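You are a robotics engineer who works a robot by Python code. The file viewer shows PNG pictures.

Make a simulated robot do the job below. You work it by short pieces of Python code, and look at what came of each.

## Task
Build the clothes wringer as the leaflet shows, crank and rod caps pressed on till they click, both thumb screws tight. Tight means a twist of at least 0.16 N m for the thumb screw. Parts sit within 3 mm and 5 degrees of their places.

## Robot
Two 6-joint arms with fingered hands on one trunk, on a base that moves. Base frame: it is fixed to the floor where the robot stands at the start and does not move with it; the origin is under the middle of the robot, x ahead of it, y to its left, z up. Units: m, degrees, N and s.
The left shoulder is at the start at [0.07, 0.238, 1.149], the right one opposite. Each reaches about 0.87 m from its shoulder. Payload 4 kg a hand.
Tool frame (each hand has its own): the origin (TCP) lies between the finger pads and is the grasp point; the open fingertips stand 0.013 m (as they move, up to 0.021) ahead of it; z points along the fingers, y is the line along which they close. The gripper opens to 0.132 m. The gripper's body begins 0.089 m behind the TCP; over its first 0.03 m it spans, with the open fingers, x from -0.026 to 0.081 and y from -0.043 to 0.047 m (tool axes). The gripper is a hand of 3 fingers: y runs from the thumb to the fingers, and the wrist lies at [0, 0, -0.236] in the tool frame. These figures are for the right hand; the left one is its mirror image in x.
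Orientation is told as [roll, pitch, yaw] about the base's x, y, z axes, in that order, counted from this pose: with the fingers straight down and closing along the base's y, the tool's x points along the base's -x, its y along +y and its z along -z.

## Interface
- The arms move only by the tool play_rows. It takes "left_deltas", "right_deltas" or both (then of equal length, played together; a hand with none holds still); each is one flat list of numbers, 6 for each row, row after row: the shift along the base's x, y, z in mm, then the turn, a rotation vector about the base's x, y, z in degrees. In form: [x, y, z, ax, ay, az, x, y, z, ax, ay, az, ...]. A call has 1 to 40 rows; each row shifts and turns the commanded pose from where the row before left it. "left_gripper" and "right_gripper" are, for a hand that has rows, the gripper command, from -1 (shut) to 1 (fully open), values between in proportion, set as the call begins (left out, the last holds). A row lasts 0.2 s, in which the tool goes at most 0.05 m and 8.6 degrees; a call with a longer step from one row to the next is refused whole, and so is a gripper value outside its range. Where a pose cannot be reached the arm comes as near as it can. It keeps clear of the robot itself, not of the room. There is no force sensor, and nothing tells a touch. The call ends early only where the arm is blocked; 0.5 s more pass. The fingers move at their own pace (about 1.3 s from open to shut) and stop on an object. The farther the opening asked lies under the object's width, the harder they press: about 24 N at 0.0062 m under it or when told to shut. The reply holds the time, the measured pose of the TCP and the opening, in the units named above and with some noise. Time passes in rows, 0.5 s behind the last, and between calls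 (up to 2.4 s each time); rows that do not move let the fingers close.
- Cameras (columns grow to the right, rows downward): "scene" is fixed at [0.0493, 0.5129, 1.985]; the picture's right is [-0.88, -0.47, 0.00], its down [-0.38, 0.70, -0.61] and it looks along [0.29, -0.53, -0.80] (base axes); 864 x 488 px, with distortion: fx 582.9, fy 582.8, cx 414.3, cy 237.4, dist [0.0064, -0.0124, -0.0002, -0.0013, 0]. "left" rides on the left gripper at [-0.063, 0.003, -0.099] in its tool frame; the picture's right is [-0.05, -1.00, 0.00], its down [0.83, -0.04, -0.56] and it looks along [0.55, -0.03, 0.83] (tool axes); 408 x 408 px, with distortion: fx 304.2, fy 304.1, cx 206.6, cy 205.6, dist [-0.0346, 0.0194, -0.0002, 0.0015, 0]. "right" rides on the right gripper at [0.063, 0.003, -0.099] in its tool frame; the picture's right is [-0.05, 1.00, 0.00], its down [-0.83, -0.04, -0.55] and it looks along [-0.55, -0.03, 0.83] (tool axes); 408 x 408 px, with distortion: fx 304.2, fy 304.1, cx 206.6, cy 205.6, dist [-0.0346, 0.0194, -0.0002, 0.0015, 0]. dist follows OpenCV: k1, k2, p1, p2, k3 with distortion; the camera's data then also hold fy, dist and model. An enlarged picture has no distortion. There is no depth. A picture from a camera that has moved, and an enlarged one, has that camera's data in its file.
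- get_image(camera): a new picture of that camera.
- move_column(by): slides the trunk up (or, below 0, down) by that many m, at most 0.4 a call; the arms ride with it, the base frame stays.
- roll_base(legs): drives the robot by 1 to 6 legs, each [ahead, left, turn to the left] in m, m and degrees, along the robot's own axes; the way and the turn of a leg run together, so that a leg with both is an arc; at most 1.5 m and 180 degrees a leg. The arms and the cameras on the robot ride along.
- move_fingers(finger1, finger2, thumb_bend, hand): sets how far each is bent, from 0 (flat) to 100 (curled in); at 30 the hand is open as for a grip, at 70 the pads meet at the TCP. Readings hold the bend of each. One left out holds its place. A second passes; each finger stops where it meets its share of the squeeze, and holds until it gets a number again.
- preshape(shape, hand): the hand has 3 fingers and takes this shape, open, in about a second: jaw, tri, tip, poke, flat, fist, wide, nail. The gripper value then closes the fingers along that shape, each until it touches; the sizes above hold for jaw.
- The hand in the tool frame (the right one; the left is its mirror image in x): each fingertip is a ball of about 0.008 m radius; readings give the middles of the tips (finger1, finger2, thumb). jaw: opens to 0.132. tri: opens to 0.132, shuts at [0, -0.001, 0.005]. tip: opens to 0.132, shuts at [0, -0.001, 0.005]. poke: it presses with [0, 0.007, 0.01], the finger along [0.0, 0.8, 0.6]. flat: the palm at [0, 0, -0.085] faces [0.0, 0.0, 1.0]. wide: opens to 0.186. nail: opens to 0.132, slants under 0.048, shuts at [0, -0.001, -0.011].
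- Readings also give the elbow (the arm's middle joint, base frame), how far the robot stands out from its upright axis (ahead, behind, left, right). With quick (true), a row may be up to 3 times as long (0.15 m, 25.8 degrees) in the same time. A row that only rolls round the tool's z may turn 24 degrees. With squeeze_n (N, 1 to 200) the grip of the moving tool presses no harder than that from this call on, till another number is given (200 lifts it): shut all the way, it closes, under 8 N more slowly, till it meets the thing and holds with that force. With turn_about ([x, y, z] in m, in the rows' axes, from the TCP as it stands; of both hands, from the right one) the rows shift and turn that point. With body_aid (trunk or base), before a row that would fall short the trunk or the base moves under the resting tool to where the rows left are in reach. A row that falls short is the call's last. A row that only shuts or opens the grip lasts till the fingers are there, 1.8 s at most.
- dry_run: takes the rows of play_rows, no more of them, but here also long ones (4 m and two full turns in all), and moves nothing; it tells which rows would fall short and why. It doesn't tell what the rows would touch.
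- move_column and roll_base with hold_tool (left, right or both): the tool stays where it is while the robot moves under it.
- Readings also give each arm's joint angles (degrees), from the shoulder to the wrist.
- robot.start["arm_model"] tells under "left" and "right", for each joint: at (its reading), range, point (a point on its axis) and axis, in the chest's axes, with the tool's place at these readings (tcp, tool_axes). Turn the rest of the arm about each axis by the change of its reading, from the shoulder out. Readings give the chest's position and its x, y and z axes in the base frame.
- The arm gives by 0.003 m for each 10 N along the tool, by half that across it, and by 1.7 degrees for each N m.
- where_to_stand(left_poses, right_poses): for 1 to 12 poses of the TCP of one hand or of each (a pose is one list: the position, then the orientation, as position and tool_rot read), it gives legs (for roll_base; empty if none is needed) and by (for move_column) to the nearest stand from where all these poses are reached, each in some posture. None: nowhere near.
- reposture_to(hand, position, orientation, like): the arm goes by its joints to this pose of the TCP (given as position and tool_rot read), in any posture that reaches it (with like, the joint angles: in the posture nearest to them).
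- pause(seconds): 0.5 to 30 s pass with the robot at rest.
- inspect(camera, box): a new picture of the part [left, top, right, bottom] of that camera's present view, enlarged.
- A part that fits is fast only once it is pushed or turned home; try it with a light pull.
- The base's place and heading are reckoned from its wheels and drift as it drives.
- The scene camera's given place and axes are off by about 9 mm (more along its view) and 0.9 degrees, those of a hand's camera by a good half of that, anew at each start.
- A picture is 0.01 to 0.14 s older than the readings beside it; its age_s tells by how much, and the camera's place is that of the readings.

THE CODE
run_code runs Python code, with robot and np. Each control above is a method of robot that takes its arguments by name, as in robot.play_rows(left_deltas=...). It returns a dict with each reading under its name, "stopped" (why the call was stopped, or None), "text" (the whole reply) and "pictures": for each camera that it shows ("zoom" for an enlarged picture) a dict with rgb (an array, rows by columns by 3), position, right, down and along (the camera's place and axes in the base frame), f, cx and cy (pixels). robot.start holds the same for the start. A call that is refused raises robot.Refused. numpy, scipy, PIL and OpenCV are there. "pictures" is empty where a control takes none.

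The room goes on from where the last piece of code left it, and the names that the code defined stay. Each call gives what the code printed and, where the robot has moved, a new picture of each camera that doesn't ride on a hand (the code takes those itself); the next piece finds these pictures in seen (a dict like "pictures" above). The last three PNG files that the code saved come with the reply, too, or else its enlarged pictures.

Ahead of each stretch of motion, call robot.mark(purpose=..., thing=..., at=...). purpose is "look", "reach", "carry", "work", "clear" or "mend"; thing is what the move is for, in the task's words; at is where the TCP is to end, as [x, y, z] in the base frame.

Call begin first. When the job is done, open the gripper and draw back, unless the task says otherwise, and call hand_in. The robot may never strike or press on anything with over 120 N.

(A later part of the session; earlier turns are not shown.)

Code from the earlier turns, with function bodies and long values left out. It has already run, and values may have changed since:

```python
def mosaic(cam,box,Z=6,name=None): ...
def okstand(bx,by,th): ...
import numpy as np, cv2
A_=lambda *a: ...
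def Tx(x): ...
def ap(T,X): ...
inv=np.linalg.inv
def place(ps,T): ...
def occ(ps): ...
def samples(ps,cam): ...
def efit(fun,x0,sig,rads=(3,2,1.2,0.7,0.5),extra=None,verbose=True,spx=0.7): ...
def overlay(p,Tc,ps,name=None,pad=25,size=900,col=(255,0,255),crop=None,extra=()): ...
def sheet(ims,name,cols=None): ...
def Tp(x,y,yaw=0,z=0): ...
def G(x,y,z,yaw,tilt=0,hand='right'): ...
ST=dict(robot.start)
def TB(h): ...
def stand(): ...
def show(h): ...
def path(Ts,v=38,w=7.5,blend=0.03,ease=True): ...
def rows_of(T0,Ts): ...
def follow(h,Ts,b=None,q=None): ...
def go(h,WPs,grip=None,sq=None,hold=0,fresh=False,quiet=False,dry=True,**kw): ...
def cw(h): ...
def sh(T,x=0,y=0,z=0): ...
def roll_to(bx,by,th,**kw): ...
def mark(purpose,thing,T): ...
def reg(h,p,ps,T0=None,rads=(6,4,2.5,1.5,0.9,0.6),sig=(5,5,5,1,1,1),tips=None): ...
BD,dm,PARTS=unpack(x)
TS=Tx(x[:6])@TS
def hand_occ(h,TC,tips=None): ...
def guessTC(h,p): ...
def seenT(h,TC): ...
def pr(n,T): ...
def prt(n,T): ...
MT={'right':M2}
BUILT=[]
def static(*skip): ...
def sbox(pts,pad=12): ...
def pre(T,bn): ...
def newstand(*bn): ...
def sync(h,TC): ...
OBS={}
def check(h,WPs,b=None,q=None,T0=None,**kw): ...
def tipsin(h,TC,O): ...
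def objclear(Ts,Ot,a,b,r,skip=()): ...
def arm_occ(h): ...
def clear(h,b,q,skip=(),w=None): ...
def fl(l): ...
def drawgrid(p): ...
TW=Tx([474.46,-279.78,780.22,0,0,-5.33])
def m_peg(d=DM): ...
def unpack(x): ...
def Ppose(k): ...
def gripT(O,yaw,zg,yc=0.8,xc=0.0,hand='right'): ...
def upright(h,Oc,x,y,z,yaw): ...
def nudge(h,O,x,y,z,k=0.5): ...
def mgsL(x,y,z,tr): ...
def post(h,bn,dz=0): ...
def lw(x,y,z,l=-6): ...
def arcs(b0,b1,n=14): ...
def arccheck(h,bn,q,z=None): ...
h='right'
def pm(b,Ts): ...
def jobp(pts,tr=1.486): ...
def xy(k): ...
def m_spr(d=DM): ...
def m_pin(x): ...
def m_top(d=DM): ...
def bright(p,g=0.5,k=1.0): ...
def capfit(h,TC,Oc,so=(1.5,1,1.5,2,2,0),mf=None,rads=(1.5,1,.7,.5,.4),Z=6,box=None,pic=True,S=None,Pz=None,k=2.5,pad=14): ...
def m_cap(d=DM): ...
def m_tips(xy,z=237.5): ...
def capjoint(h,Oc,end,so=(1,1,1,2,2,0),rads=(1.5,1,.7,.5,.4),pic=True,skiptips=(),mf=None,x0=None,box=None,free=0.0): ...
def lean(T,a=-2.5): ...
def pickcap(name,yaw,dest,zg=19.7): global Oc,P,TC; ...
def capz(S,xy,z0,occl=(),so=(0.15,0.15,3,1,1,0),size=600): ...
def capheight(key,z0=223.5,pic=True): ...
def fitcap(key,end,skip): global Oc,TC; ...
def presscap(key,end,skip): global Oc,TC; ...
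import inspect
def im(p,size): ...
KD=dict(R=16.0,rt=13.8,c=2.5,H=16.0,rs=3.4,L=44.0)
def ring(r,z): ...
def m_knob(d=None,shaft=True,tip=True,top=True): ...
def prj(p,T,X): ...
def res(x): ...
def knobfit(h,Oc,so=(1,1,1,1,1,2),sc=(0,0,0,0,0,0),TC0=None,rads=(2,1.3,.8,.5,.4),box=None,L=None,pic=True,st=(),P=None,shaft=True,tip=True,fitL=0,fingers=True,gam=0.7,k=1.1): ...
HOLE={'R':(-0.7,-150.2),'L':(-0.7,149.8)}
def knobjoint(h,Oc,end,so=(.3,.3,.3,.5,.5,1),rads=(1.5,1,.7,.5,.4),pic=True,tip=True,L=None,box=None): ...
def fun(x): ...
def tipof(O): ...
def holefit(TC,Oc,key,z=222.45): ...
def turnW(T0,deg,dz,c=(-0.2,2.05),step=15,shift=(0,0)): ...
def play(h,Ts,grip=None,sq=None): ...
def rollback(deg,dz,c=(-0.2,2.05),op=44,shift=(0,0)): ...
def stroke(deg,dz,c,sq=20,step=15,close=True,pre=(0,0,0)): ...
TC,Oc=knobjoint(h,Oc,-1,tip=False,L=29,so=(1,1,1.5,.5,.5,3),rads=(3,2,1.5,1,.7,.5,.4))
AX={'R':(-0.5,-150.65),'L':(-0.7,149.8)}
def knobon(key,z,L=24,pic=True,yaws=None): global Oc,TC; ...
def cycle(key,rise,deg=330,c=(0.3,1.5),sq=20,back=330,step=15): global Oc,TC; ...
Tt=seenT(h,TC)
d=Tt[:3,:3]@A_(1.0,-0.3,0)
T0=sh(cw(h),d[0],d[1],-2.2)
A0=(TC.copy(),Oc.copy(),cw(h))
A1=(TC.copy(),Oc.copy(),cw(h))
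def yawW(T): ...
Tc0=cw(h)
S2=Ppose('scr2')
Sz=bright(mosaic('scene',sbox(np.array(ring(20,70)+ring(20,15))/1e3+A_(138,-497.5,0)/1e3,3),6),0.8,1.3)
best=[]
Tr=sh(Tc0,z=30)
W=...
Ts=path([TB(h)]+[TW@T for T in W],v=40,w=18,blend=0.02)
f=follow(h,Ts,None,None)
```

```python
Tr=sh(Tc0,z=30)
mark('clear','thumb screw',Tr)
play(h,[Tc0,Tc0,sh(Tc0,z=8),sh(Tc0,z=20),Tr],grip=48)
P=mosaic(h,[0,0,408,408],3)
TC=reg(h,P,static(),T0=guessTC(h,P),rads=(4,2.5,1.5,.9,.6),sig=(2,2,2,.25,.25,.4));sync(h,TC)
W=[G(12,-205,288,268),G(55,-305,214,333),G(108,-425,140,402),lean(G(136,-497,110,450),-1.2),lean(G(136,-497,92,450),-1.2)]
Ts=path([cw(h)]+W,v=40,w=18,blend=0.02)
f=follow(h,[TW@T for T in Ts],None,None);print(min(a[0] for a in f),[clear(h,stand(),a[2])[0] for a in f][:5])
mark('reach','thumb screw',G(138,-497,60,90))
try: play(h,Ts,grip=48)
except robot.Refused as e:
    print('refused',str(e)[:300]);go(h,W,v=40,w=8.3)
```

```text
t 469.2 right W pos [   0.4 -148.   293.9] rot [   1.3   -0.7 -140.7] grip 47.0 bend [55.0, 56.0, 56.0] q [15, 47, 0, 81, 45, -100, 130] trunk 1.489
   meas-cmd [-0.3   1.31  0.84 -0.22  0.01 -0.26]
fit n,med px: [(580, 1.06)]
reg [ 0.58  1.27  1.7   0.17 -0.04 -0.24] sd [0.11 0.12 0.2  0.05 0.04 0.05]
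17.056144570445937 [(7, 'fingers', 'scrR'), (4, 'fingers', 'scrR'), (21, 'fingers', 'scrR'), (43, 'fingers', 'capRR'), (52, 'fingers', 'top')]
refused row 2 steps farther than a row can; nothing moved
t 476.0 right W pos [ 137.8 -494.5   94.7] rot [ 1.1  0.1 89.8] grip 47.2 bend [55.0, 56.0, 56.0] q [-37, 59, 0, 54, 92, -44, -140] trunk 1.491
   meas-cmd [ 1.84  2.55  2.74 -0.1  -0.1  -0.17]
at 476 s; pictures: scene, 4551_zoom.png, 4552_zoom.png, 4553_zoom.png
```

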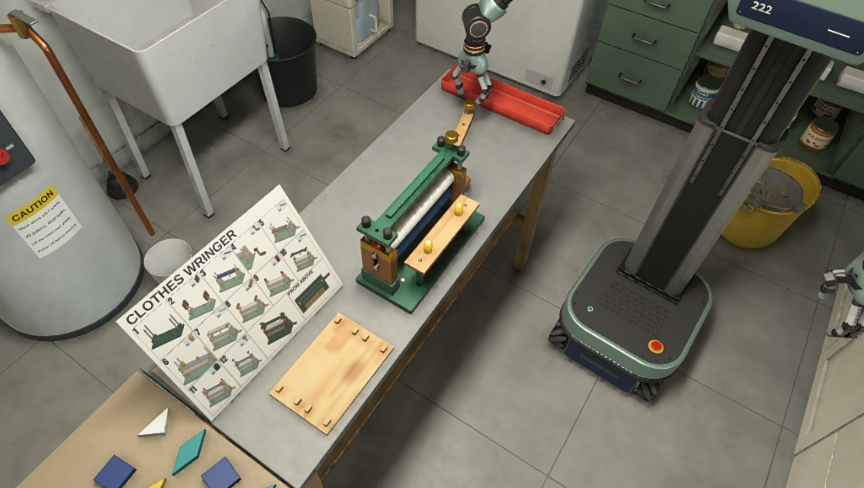

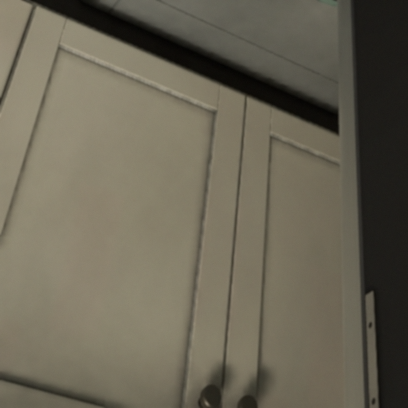

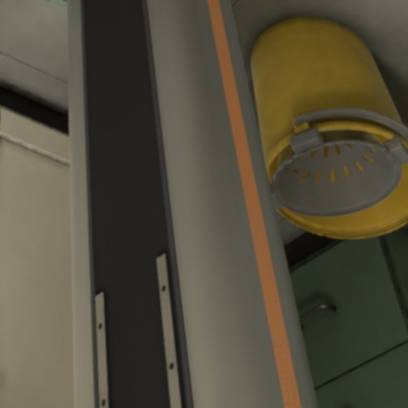

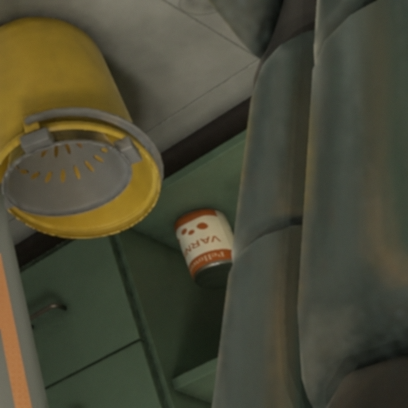

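```python
def knobz(key,z0,yaw0):
    O=Tp(*AX[key],yaw0,z0);S=bright(mosaic('scene',sbox(np.array(ring(22,z0+3)+ring(42,215))/1e3+A_(*AX[key],0)/1e3,2),6),0.8,1.3)
    d=dict(KD,L=z0-KD['H']-224)
    x,sd=efit(lambda x:[(S,TS,place(m_knob(d,tip=False),O@Tx(x))+occ([p for b in BUILT if b[0] is m_cap for p in place(b[0](),b[1])]))],np.zeros(6),[1,.15,2,.3,.3,4],rads=(1.5,1,.7,.5));pr('knob '+key,O@Tx(x));print(np.round(sd,2))
    return overlay(S,TS,place(m_knob(d,tip=False),O@Tx(x))+[p for b in BUILT if b[0] in(m_cap,m_top) for p in place(b[0](),b[1])],size=800,crop=[0,0,S['rgb'].shape[1],S['rgb'].shape[0]])
a=knobz('R',269.6,0.0);b=knobz('R',269.6,25.3);capheight('FR');capheight('RR')
sheet([b],'a.png')
p0=robot.get_image(camera=h)['pictures'][h];Tn=sh(guessTC(h,p0),-1.5,0,0)
TC,Oc=knobfit(h,inv(Tn)@Tp(138.1,-497,0,64.8),TC0=Tn,so=(2,2,1,.5,.5,3),sc=(2,2,2,.2,.2,.3),L=25,tip=False,rads=(6,4,3,2,1.3,.8,.5))
```

```text
fit n,med px: [(139, 0.37)]
knob R [   0.49 -150.64  269.74] [-0.03 -0.04 -1.15]
[0.18 0.15 0.23 0.27 0.25 3.07]
fit n,med px: [(140, 0.36)]
knob R [   0.29 -150.28  270.12] [-0.05 -0.02 25.17]
[0.14 0.15 0.21 0.28 0.25 3.04]
fit n,med px: [(98, 0.27)]
cap [ -28.09 -149.89  223.  ] [ 0.05 -0.03 -0.  ]
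[0.12 0.14 0.29 0.46 0.42 0.  ]
fit n,med px: [(98, 0.24)]
cap [  27.88 -149.91  222.86] [0.02 0.01 0.  ]
[0.12 0.14 0.28 0.46 0.42 0.  ]
fit n,med px: [(119, 0.5), (133, 0.37)]
cam [-0.87  0.65 -0.02  0.02 -0.02 -0.01] obj [-1.48  0.27  0.58 -0.09 -0.12 -0.54  0.  ] sd [0.03 0.06 0.15 0.19 0.21 0.66 0.  ]
KNOB [ 137.57 -496.3    65.73] [-0.11 -0.14 -0.54]
in tool [ 1.45 -1.39 28.62] [179.96   1.22 -89.51]
tip at [ 137.67 -496.38   24.88] L 25.0
at 476 s; pictures: a.png, o.png
```

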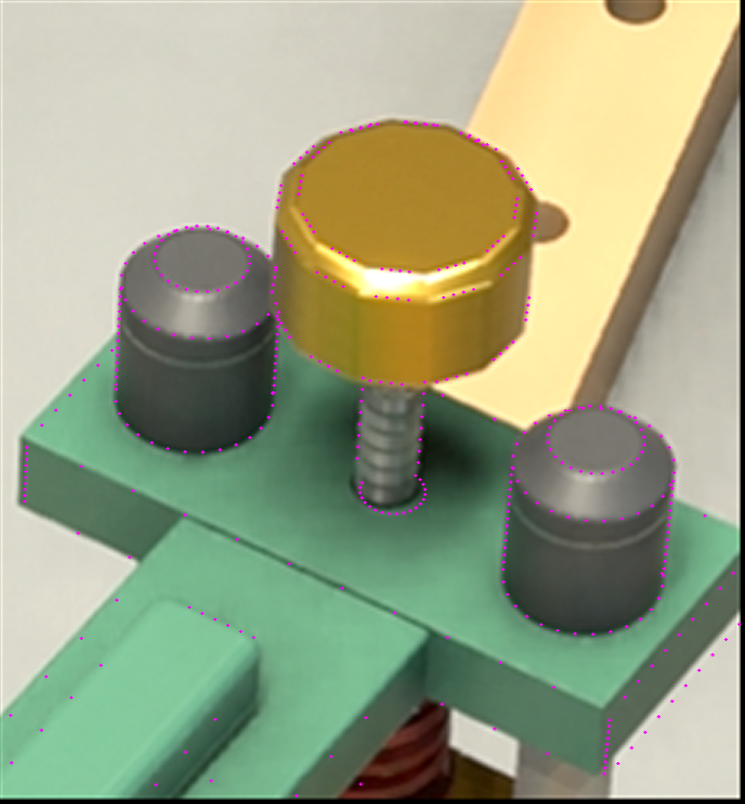

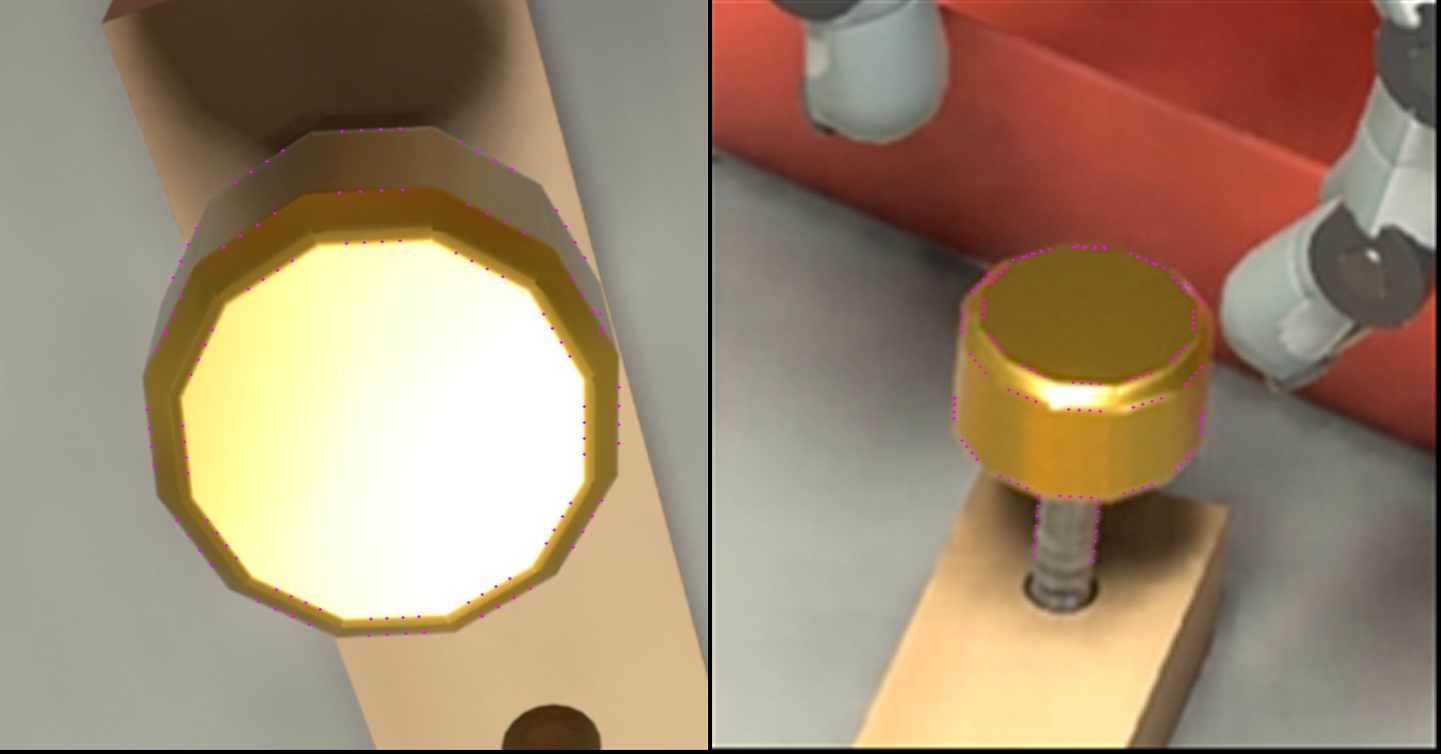

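```python
O=TC@Oc;sync(h,TC)
Tg=lean(gripT(O,89.4,-8.3+4.8,yc=1.8,xc=0.0),-1.3)
Tg=sh(Tg,-1.0,0,0)
go(h,[Tg],v=14)
p0=robot.get_image(camera=h)['pictures'][h];Tn=sh(guessTC(h,p0),-2.0,0.5,0)
TC,Oc=knobfit(h,inv(Tn)@O,TC0=Tn,so=(.3,.3,.3,.3,.3,1),sc=(2,2,2,.2,.2,.3),L=25,tip=False,rads=(6,4,3,2,1.3,.8,.5))
print(tipsin(h,TC,TC@Oc))
```

```text
t 477.3 right W pos [ 138.7 -497.3   63. ] rot [ 1.3  0.2 89.4] grip 47.2 bend [55.0, 56.0, 56.0] q [-24, 52, 0, 42, 86, -47, -148] trunk 1.491
   meas-cmd [ 0.31 -0.97  0.81 -0.2   0.    0.03]
fit n,med px: [(117, 0.72), (136, 0.35)]
cam [-2.09  1.17 -0.41  0.   -0.05 -0.01] obj [-2.52 -0.01 -0.52 -0.08  0.13  0.05  0.  ] sd [0.02 0.05 0.1  0.15 0.16 0.51 0.  ]
KNOB [ 137.29 -495.68   66.14] [-0.2  -0.05 -0.5 ]
in tool [ 0.11  1.41 -2.68] [179.93   1.27 -90.04]
tip at [ 137.32 -495.82   25.29] L 25.0
[[-30.7 -12.2  -6.4]
 [-30.   12.4  -7. ]
 [ 35.    0.2  -7.9]]
at 477 s; pictures: scene, o.png
```

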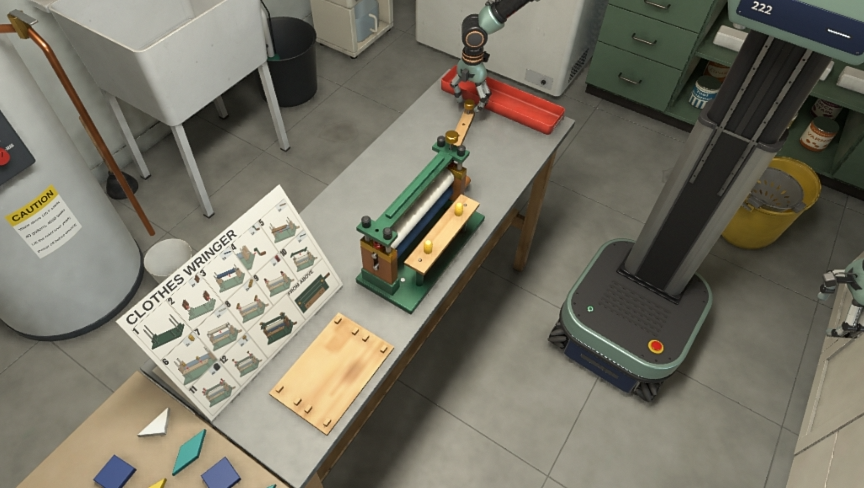

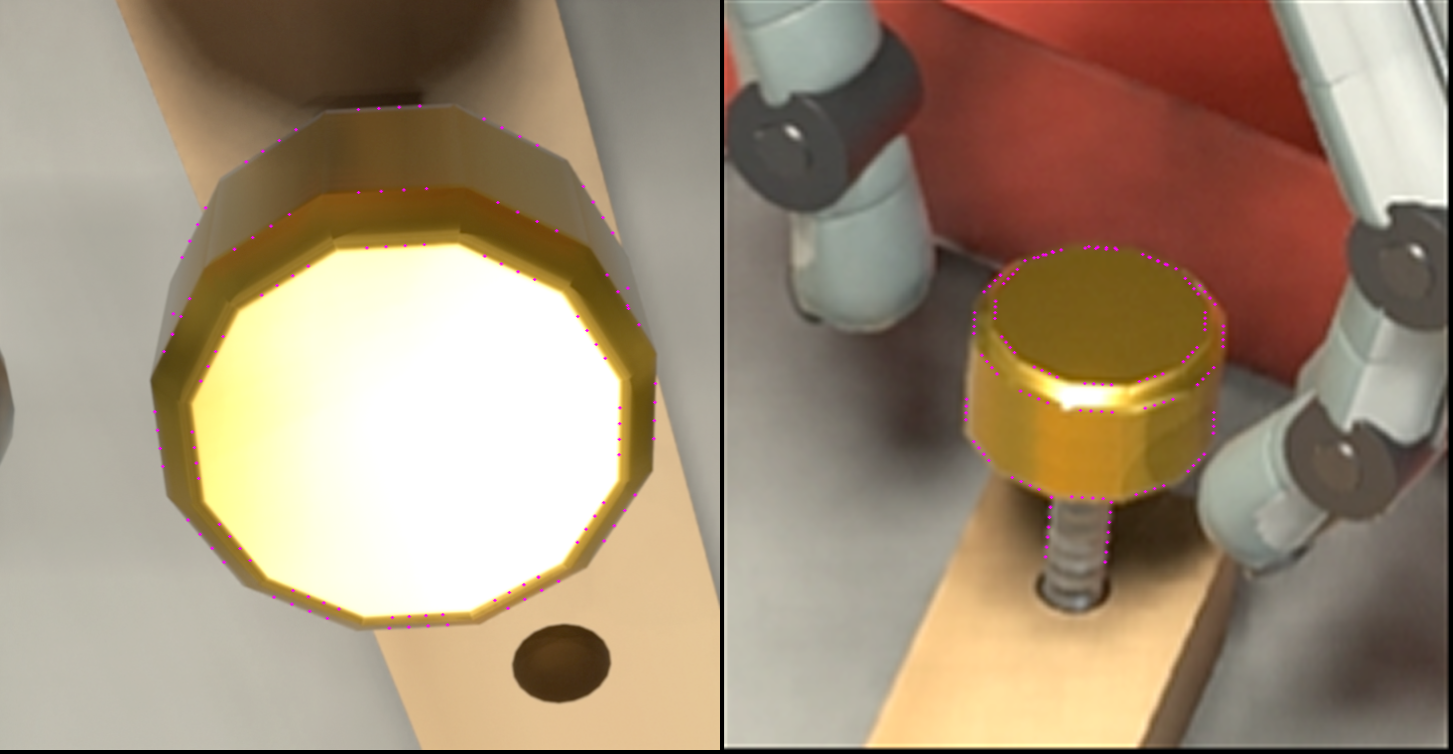

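```python
T0=sh(cw(h),z=-1.0)
play(h,[T0]*4,grip=0,sq=18);print(ST['right_fingertips'])
del PARTS['scr2']
assert 21<ST['right_grip_width']*1e3<26
mark('carry','thumb screw',G(-0.7,149.8,278,146))
go(h,[sh(T0,z=34)],v=8)
p0=robot.get_image(camera=h)['pictures'][h];Tn=sh(guessTC(h,p0),-2.0,0.5,0)
TC,Oc=knobfit(h,inv(MT[h])@sh(MT[h]@Oc,0,0.4,-1),TC0=Tn,so=(1,1,1,2,2,3),sc=(2,2,2,.2,.2,.3),tip=True,rads=(3,2,1.3,.8,.5))
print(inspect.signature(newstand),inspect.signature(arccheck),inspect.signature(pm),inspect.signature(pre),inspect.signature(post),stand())
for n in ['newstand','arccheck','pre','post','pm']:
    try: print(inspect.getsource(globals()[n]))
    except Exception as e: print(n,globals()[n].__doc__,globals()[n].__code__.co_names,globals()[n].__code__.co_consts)
```

```text
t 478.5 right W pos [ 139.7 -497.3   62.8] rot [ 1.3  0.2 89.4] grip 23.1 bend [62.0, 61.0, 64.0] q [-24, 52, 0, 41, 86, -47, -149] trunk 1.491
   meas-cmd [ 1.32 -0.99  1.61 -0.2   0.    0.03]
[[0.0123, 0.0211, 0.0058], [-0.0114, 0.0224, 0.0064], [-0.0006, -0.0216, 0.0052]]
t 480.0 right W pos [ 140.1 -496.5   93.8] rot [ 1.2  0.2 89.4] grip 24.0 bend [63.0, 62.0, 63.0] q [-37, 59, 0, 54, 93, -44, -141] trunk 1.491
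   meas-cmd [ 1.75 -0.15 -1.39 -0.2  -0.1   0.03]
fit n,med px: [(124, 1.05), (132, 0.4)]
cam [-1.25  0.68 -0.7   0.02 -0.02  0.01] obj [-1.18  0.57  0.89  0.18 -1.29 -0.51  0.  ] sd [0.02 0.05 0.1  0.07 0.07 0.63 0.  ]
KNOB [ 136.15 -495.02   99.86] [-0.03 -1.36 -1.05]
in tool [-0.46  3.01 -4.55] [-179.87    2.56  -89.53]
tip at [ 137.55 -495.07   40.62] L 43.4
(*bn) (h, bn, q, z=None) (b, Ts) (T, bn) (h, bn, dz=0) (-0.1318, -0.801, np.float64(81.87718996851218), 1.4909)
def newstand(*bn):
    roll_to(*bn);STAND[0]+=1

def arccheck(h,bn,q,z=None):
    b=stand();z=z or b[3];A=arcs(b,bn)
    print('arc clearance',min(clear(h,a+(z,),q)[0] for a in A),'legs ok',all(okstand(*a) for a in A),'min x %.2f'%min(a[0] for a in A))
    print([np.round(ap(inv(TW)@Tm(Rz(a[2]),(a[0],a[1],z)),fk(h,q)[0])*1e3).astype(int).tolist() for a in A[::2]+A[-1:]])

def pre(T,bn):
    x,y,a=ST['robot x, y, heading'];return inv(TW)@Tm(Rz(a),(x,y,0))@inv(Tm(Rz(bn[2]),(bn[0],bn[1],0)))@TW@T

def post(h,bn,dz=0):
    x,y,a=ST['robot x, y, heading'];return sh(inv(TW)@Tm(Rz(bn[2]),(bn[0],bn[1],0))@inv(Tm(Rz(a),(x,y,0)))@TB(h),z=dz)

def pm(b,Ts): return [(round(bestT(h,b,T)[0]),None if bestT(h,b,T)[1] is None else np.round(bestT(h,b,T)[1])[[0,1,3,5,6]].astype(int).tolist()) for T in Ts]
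at 480 s; pictures: scene, o.png
```

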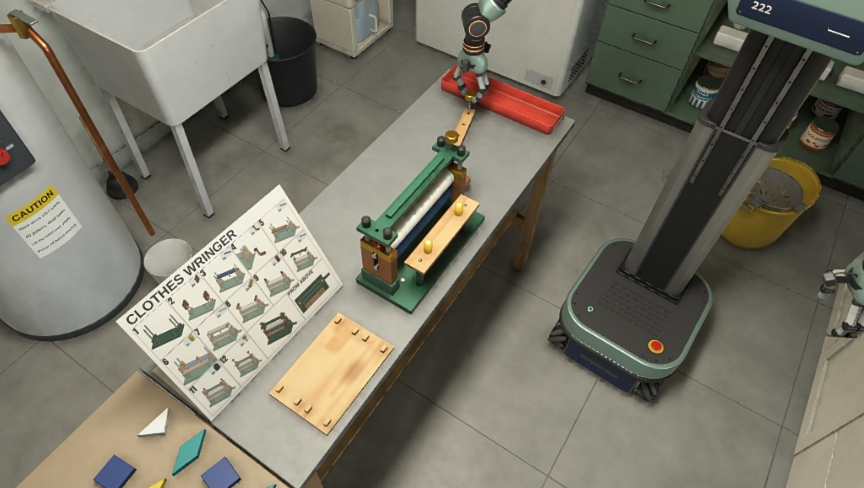

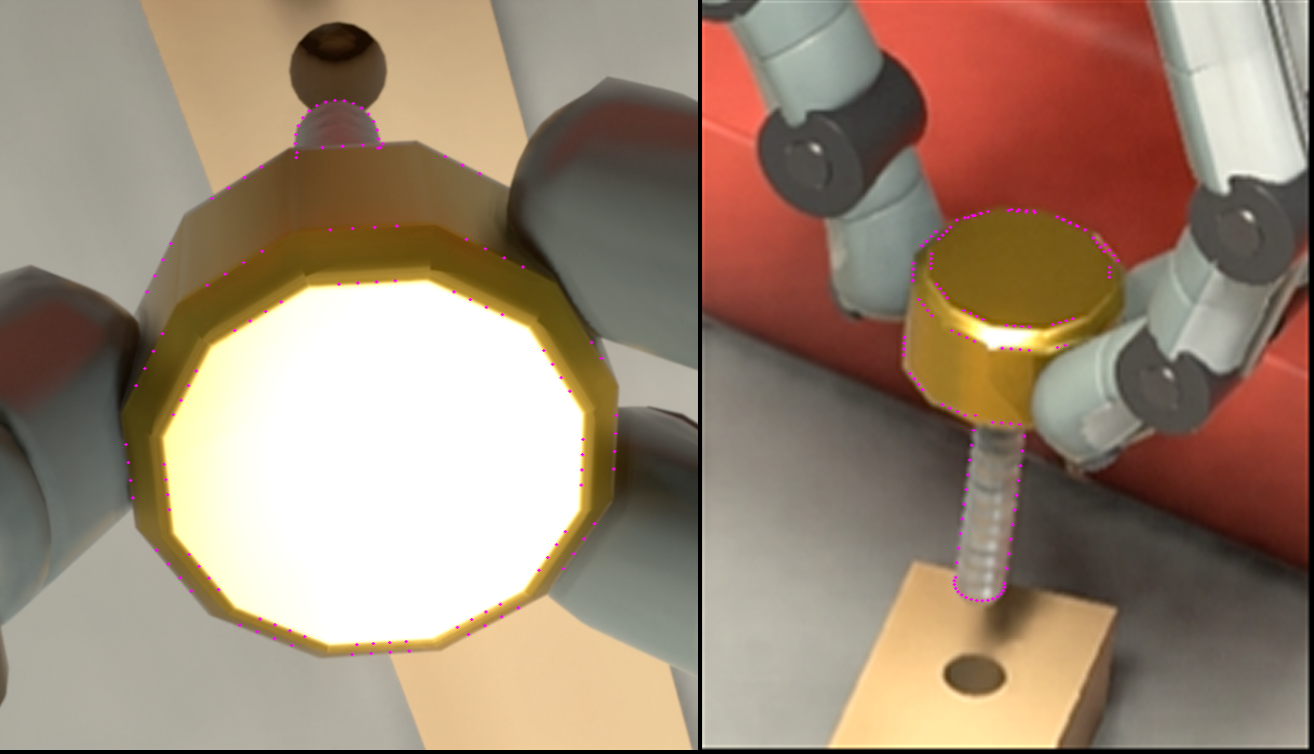

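```python
b=stand();th=np.radians(b[2])
for dist in (0.22,0.26,0.30):
    bn=(b[0]+dist*np.cos(th),b[1]+dist*np.sin(th),b[2]);print(np.round(bn,3),okstand(*bn))
    print(pm(bn+(b[3],),[G(0,150,z,y) for z in (292,263) for y in (150,60,-30,-120)]))
    arccheck(h,bn,np.array(ST['right_joint angles']));arccheck('left',bn,np.array(ST['left_joint angles']))
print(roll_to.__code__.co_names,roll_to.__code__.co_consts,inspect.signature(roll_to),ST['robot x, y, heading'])
```

```text
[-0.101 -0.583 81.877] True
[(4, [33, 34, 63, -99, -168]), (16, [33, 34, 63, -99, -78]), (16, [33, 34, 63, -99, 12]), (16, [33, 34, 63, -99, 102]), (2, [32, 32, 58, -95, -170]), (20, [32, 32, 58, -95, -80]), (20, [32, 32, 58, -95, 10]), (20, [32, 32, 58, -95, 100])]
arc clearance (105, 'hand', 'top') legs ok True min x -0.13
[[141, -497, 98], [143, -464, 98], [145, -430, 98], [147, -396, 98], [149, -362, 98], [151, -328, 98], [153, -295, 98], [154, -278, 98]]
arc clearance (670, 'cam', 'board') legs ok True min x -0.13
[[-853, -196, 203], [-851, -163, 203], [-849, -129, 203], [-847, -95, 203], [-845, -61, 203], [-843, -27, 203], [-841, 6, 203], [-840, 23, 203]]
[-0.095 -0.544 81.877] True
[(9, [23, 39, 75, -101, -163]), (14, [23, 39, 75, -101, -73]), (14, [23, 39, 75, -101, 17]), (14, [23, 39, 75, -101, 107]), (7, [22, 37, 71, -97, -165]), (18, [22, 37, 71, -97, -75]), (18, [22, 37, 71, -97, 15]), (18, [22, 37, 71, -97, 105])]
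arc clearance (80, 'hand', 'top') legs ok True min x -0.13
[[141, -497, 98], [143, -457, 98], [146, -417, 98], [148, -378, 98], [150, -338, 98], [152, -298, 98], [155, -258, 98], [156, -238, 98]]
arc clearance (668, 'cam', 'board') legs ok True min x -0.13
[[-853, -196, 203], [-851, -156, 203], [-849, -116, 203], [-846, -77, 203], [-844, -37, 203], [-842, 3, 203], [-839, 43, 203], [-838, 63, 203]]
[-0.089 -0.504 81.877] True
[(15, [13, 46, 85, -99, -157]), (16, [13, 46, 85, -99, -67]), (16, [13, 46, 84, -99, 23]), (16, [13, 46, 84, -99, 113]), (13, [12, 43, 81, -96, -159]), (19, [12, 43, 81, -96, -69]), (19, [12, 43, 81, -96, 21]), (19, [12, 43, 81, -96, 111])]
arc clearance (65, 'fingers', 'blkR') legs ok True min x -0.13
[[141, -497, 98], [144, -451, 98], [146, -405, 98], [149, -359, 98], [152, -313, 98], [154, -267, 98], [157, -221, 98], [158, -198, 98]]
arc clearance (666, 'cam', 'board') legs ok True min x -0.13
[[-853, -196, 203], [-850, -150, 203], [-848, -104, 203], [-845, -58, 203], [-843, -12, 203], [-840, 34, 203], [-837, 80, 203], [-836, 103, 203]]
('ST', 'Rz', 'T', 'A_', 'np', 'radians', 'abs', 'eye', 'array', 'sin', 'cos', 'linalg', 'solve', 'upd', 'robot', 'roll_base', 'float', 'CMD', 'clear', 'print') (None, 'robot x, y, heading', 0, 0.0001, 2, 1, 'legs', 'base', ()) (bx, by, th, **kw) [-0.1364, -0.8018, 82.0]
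at 480 s; pictures: none, as the robot has not moved
```

```python
dist=0.28;x0,y0,a0=ST['robot x, y, heading'];bn=(x0+dist*np.cos(np.radians(a0)),y0+dist*np.sin(np.radians(a0)),a0)
Tpost=post(h,bn);pr('post',Tpost)
bb=(b[0]+dist*np.cos(th),b[1]+dist*np.sin(th),b[2],b[3])
Te=upright(h,Oc,*HOLE['L'],289.5,148);pr('end',Te)
WL=[G(148,-175,125,94),G(105,-25,215,112),G(55,72,298,135),sh(Te,2,-32,16),sh(Te,0,0,12),Te]
check(h,WL,b=bb,q=np.array(ST['right_joint angles']),T0=Tpost,v=42,blend=0.02)
Ts=path([TW@Tpost]+[TW@T for T in WL],v=42,blend=0.02)
print(objclear(Ts,MT[h]@Oc,(0,0,-58),(0,0,-16),4));print(objclear(Ts,MT[h]@Oc,(0,0,-8),(0,0,-7),17))
f=follow(h,Ts,bb,np.array(ST['right_joint angles']));print([(round(a[0]),np.round(a[2]).astype(int).tolist()) for a in f]);print([clear(h,bb,a[2])[0] for a in f])
```

```text
post [ 155.59 -216.9    93.84] [178.8   -0.2  -90.57]
end [  1.19 151.93 284.83] [177.44  -0.11 -32.  ]
rows 13 min margin 11 at row 12 [21, 40, 0, 75, 39, -102, -161] max step 10 end q [21, 40, 0, 75, 39, -102, -161] clearance ((22, 'fingers', 'top'), 6)
[(110, 'blkR'), (94, 'blkR'), (84, 'blkR'), (86, 'blkR'), (88, 'white'), (80, 'white'), (71, 'top'), (57, 'top'), (44, 'top'), (34, 'top'), (16, 'top'), (17, 'capRL'), (6, 'top')]
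[(96, 'blkR'), (81, 'blkR'), (71, 'blkR'), (75, 'pbR'), (80, 'white'), (71, 'top'), (58, 'top'), (52, 'top'), (57, 'top'), (58, 'top'), (50, 'capRL'), (37, 'capRL'), (25, 'capFL')]
[(28, [-38, 61, 0, 58, 91, -44, -137]), (25, [-41, 66, 0, 65, 90, -43, -132]), (24, [-42, 70, 0, 71, 89, -44, -128]), (25, [-41, 74, 0, 75, 87, -46, -126]), (29, [-37, 75, 0, 78, 85, -51, -126]), (36, [-30, 74, 0, 79, 80, -57, -126]), (42, [-24, 73, 0, 82, 77, -64, -128]), (40, [-18, 71, 0, 84, 73, -71, -132]), (35, [-9, 67, 0, 86, 68, -79, -137]), (26, [1, 61, 0, 86, 61, -89, -144]), (17, [9, 52, 0, 85, 52, -98, -151]), (12, [18, 43, 0, 79, 42, -103, -159]), (11, [21, 40, 0, 75, 39, -102, -161])]
[(61, 'fingers', 'blkR'), (47, 'fingers', 'blkR'), (41, 'fingers', 'blkR'), (40, 'fingers', 'top'), (45, 'fingers', 'top'), (35, 'fingers', 'top'), (22, 'fingers', 'top'), (24, 'fingers', 'top'), (37, 'fingers', 'top'), (53, 'fingers', 'top'), (39, 'fingers', 'capRL'), (36, 'fingers', 'capRL'), (25, 'fingers', 'capFL')]
at 480 s; pictures: none, as the robot has not moved
```

```python
newstand(*bn)
P=mosaic(h,[0,0,408,408],3)
TC=reg(h,P,static()+occ(place(m_knob(),guessTC(h,P)@Oc)),T0=guessTC(h,P),rads=(12,9,6,4,2.5,1.5,.9,.6),sig=(8,8,2,.25,.25,1))
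pr('seen',seenT(h,TC));show(h)
sheet([overlay(P,TC,static()+hand_occ(h,TC),size=1000,crop=[0,0,1224,1224])],'o.png')
```

```text
base [-0.0947, -0.5248, 82.0]
fit n,med px: [(18, 0.12)]
reg [ 0.69 -0.66  0.01  0.01  0.   -0.09] sd [3.67 2.99 1.96 0.24 0.24 0.87]
seen [ 154.26 -213.79   95.  ] [178.79  -0.15 -90.46]
t 482.5 right W pos [ 154.8 -213.4   95.5] rot [ 1.3  0.2 89.4] grip 24.0 bend [63.0, 62.0, 63.0] q [-36, 59, 0, 54, 93, -45, -141] trunk 1.489
at 483 s; pictures: scene, o.png
```

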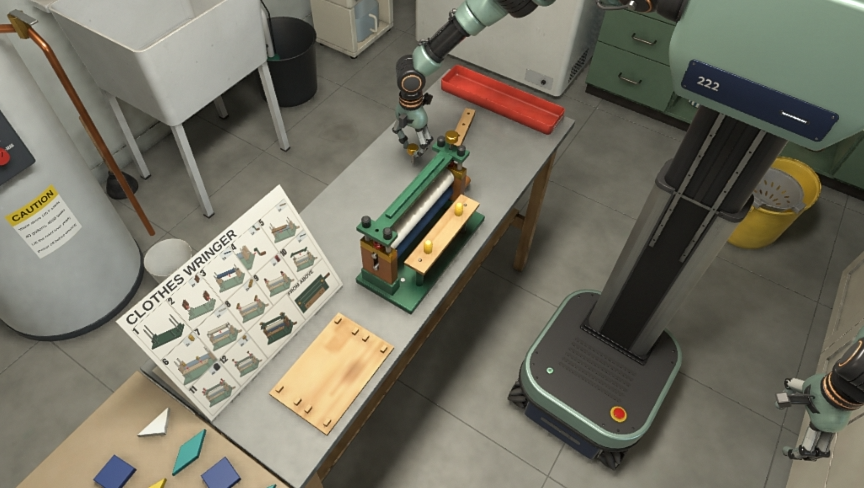

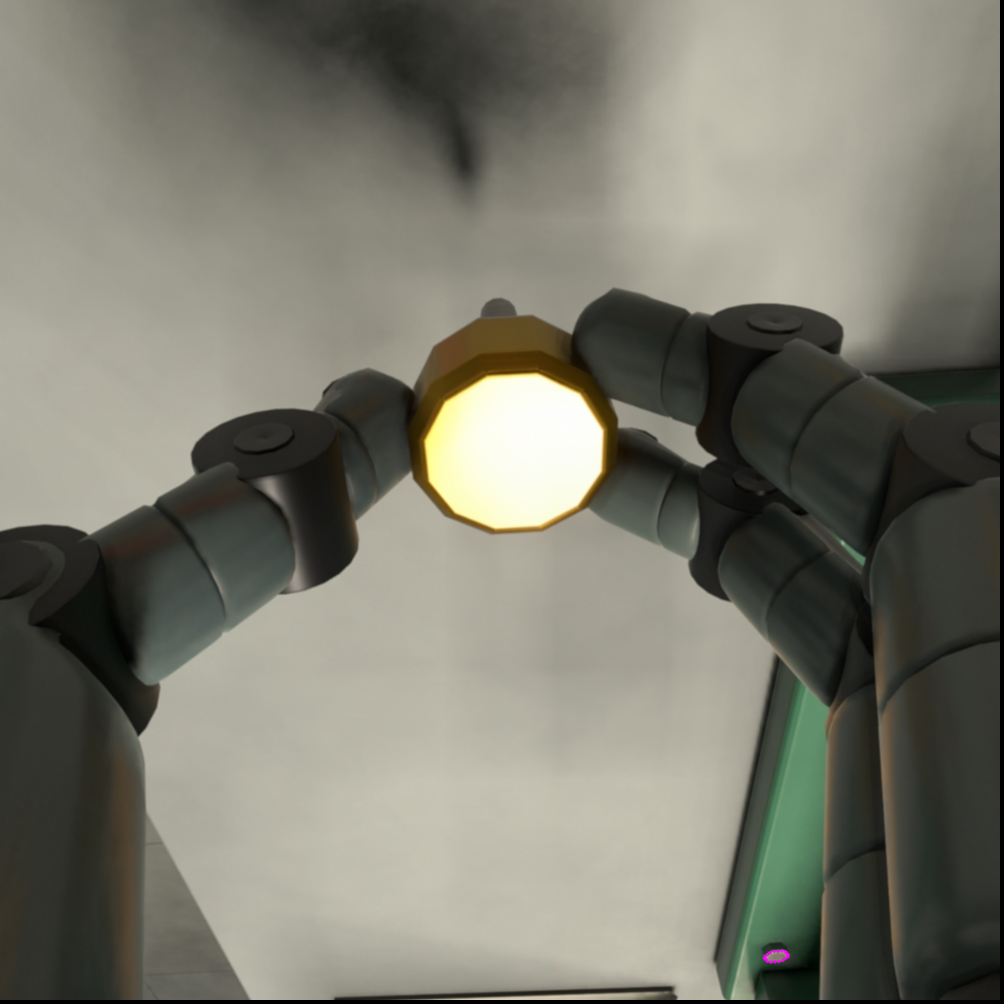

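```python
TC,Oc=knobfit(h,Oc,TC0=TC,so=(.3,.3,.3,.5,.5,1),sc=(4,2,2,.15,.15,.3),tip=True,rads=(4,3,2,1.3,.8,.5))
pr('seen',seenT(h,TC))
it=[i for i,b_ in enumerate(BUILT) if b_[0] is m_top][0];Tb0=BUILT[it][1];pr('top before',Tb0)
S=bright(mosaic('scene',sbox(samples(place(m_top(),Tb0),TS[:3,3])[0],6),6),0.7,1.6)
oth=occ([p for i,b_ in enumerate(BUILT) if i>it for p in place(b_[0](),b_[1])])
x,sd=efit(lambda x:[(S,TS,place(m_top(),Tb0@Tx(x))+oth)],np.zeros(6),[2,2,.15,.05,.1,.5],rads=(1.5,1,.7,.5));pr('top now',Tb0@Tx(x));print(np.round(sd,2))
Tb1=Tb0@Tx(x);print(ap(Tb1,A_(0,150,11.3)/1e3)*1e3,ap(Tb1,A_(0,-150,11.3)/1e3)*1e3)
overlay(S,TS,place(m_top(),Tb1)+oth,name='a.png',size=1100)
```

```text
fit n,med px: [(123, 1.21), (105, 0.42)]
cam [-0.53  0.15  0.45  0.01 -0.   -0.  ] obj [ 0.    0.02 -0.06  0.04 -0.04 -0.01  0.  ] sd [0.02 0.05 0.1  0.07 0.07 0.54 0.  ]
KNOB [ 151.9  -212.94   99.23] [-0.01 -1.39 -0.94]
in tool [-0.49  3.   -4.49] [-179.83    2.6   -89.52]
tip at [ 153.34 -212.97   40.  ] L 43.4
seen [ 154.81 -213.46   94.68] [178.79  -0.17 -90.46]
top before [ -0.69  -0.21 211.15] [ 0.    0.   -0.02]
fit n,med px: [(374, 0.29)]
top now [  0.48  -0.45 211.14] [ 0.02  0.01 -0.01]
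[0.1  0.16 0.15 0.04 0.09 0.03]
[  0.499  149.549  222.4841] [   0.459  -150.451   222.3983]
at 483 s; pictures: o.png, a.png
```

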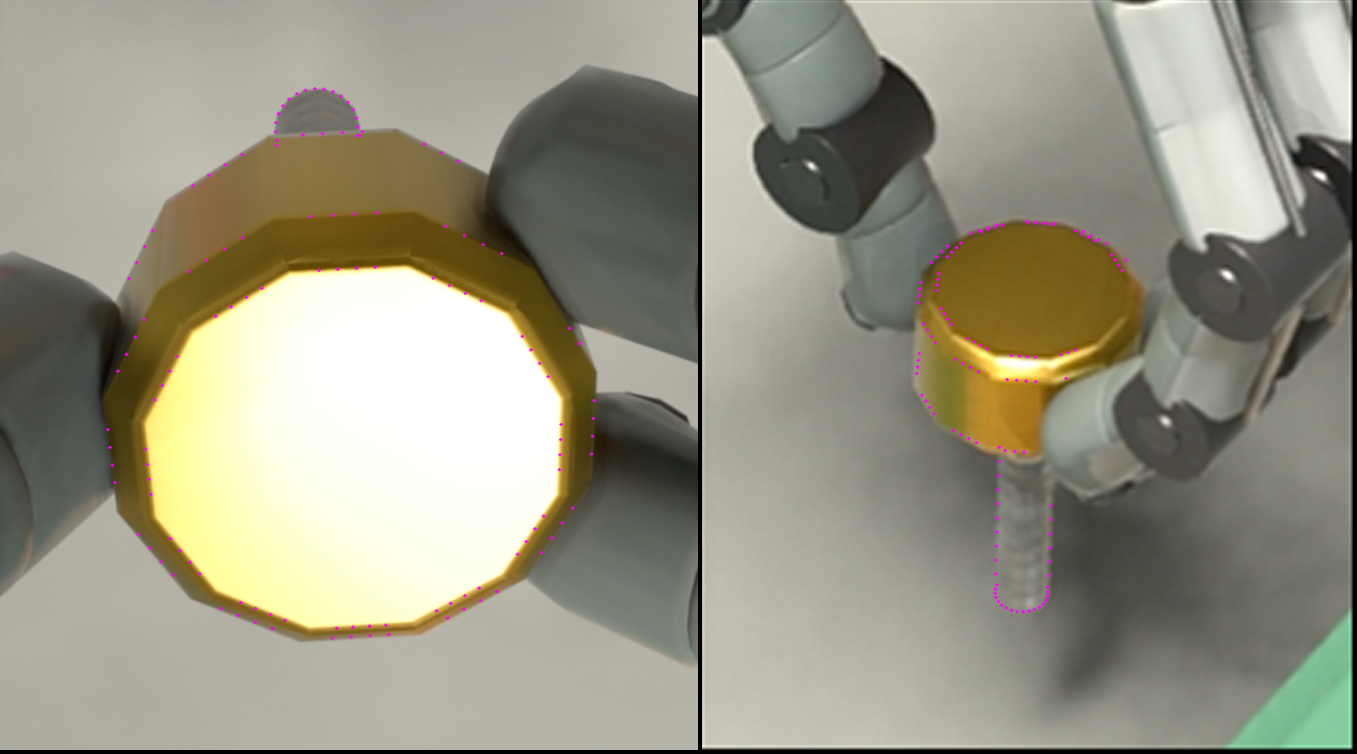

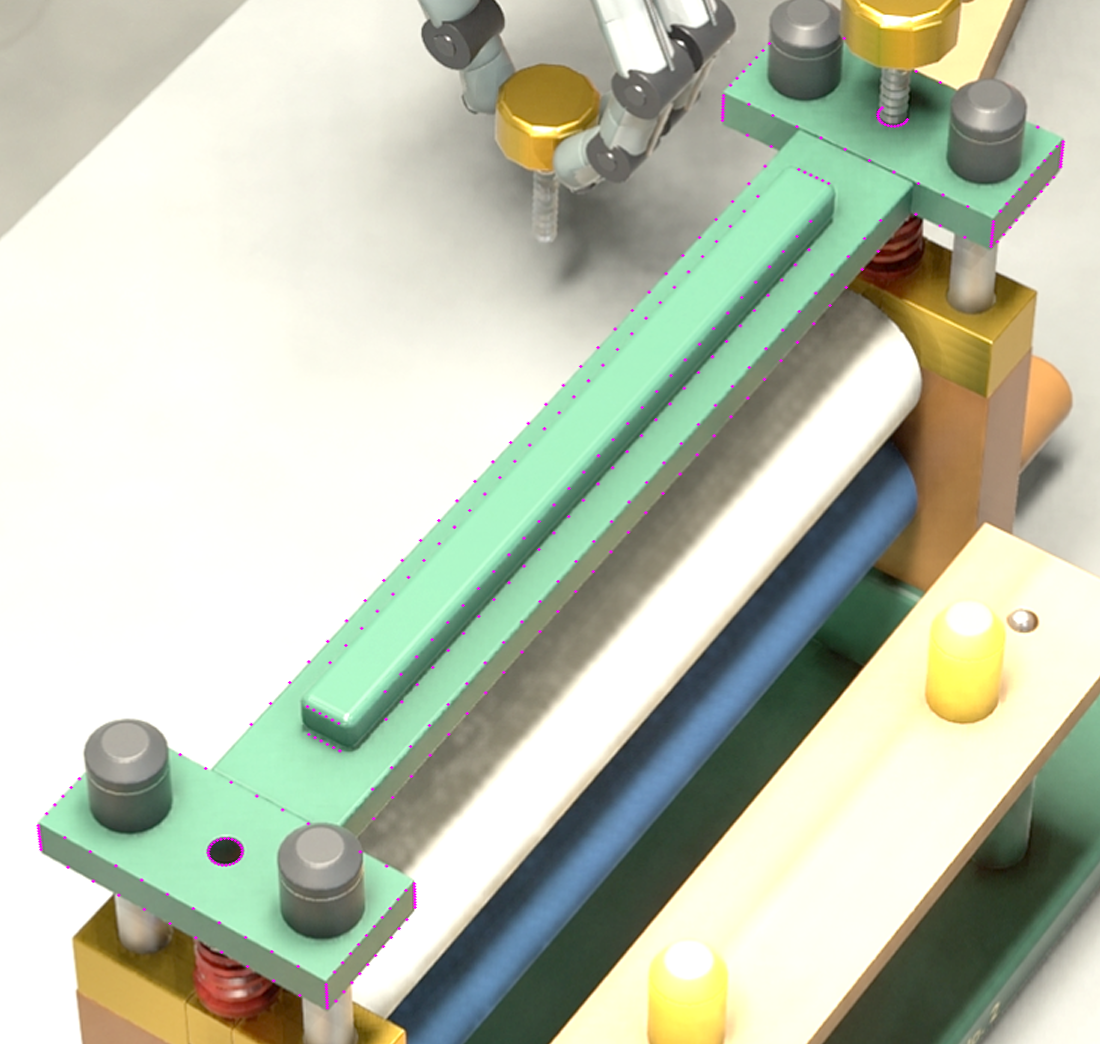

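```python
BUILT[it]=(m_top,Tb1);BUILT[-1]=(BUILT[-1][0],Tp(0.4,-150.45,25.3,269.9))
HOLE['L']=(0.5,149.55);AX['L']=(0.5,149.55);AX['R']=(0.45,-150.45)
sync(h,TC)
Te=upright(h,Oc,*HOLE['L'],290.5,148)
WL=[G(148,-175,128,94),G(108,-25,220,112),G(58,70,303,135),sh(Te,2,-30,18),sh(Te,0,0,13),Te]
check(h,WL,v=42,blend=0.02)
Ts=path([TB(h)]+[TW@T for T in WL],v=42,blend=0.02);print(objclear(Ts,MT[h]@Oc,(0,0,-58),(0,0,-16),4))
go(h,WL,v=42,blend=0.02)
TC,Oc=knobjoint(h,Oc,1,so=(.5,.5,.8,.6,.6,1),rads=(2.5,1.5,1,.7,.5,.4));H=holefit(TC,Oc,'L')
```

```text
rows 13 min margin 11 at row 12 [20, 41, 0, 76, 40, -102, -161] max step 11 end q [20, 41, 0, 76, 40, -102, -161] clearance ((26, 'fingers', 'top'), 6)
[(108, 'blkR'), (94, 'blkR'), (85, 'blkR'), (88, 'blkR'), (91, 'white'), (83, 'white'), (74, 'top'), (60, 'top'), (48, 'top'), (39, 'top'), (20, 'top'), (16, 'capRL'), (7, 'top')]
t 485.6 right W pos [  1.2 148.9 286.2] rot [  2.6   0.1 147.8] grip 24.1 bend [63.0, 62.0, 63.0] q [19, 42, 0, 77, 41, -102, -160] trunk 1.490
   meas-cmd [-1.25 -2.74  0.36  0.02  0.04 -0.17]
reg [-1.44  1.96  0.79  0.25  0.17  0.21]
fit n,med px: [(124, 1.18), (139, 0.38), (381, 0.84)]
cam [ 0.33  0.17 -0.31 -0.   -0.05 -0.11] obj [ 0.25 -0.18 -0.13 -0.1   0.33 -0.42  0.  ] sd [0.02 0.05 0.1  0.08 0.07 0.56 0.  ]
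KNOB [ -1.35 148.09 290.27] [-0.31  0.57 56.96]
in tool [-0.3   2.75 -4.37] [-179.91    2.27  -89.1 ]
tip at [ -1.41 147.42 231.02] L 43.4
fit n,med px: [(20, 0.53), (28, 0.4)]
hole [  0.49 149.49 222.66   4.22] [0.11 0.07 0.22 0.06]
at 486 s; pictures: scene, o.png
```

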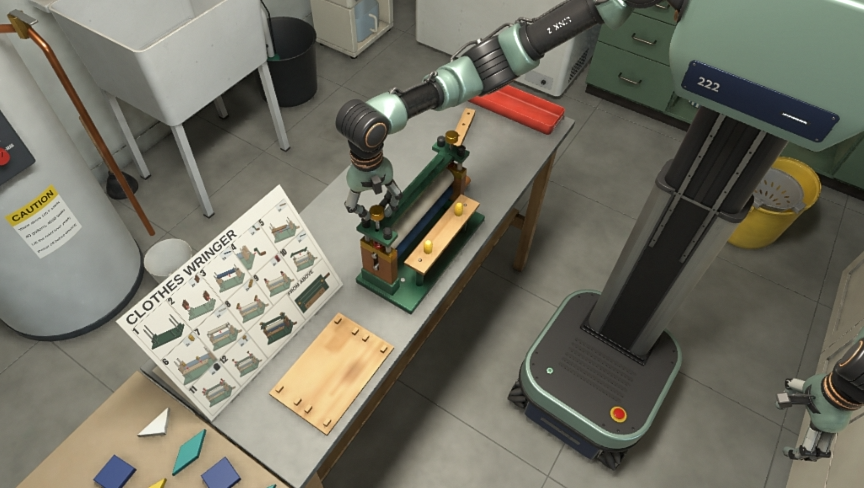

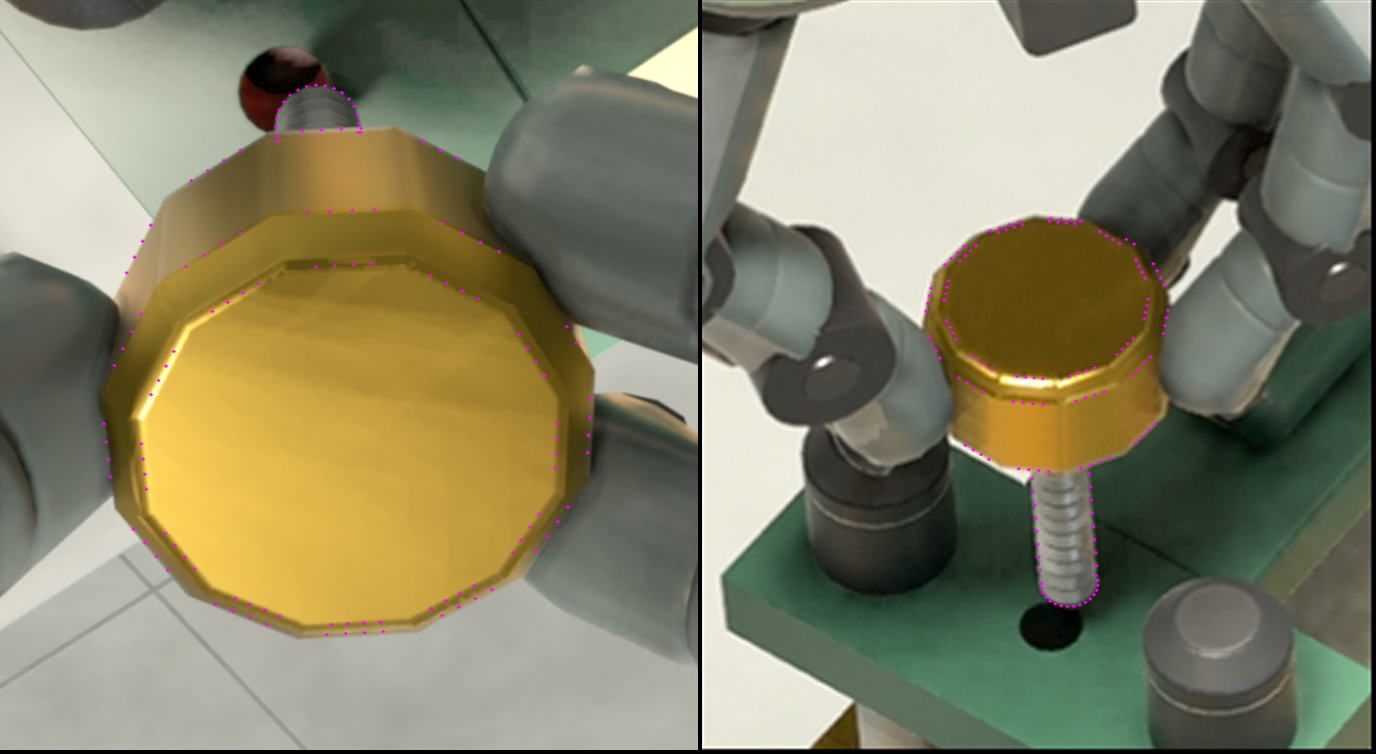

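```python
go(h,[nudge(h,TC@Oc,H[0],H[1],284.8,k=0.9)],v=4,w=3)
TC,Oc=knobjoint(h,Oc,1);H2=holefit(TC,Oc,'L')
```

```text
t 486.6 right W pos [  3.6 151.8 280.4] rot [  2.   -0.4 147.7] grip 24.1 bend [63.0, 62.0, 63.0] q [19, 42, 0, 76, 41, -100, -160] trunk 1.490
   meas-cmd [-0.63 -1.26 -0.01  0.22  0.2  -0.27]
reg [0.28 0.68 0.88 0.32 0.04 0.07]
fit n,med px: [(124, 1.18), (143, 0.37), (357, 0.96)]
cam [ 0.32  0.07 -0.63 -0.03 -0.08 -0.04] obj [ 0.01  0.01 -0.03 -0.19  0.07 -0.11  0.  ] sd [0.02 0.05 0.1  0.09 0.07 0.57 0.  ]
KNOB [  1.9  149.05 284.97] [-0.08 -0.16 56.73]
in tool [-0.31  2.73 -4.34] [179.91   2.19 -88.99]
tip at [  2.06 149.15 225.72] L 43.4
fit n,med px: [(15, 0.69), (19, 0.18)]
hole [  0.79 149.44 222.58   4.21] [0.13 0.1  0.28 0.1 ]
at 487 s; pictures: scene, o.png
```

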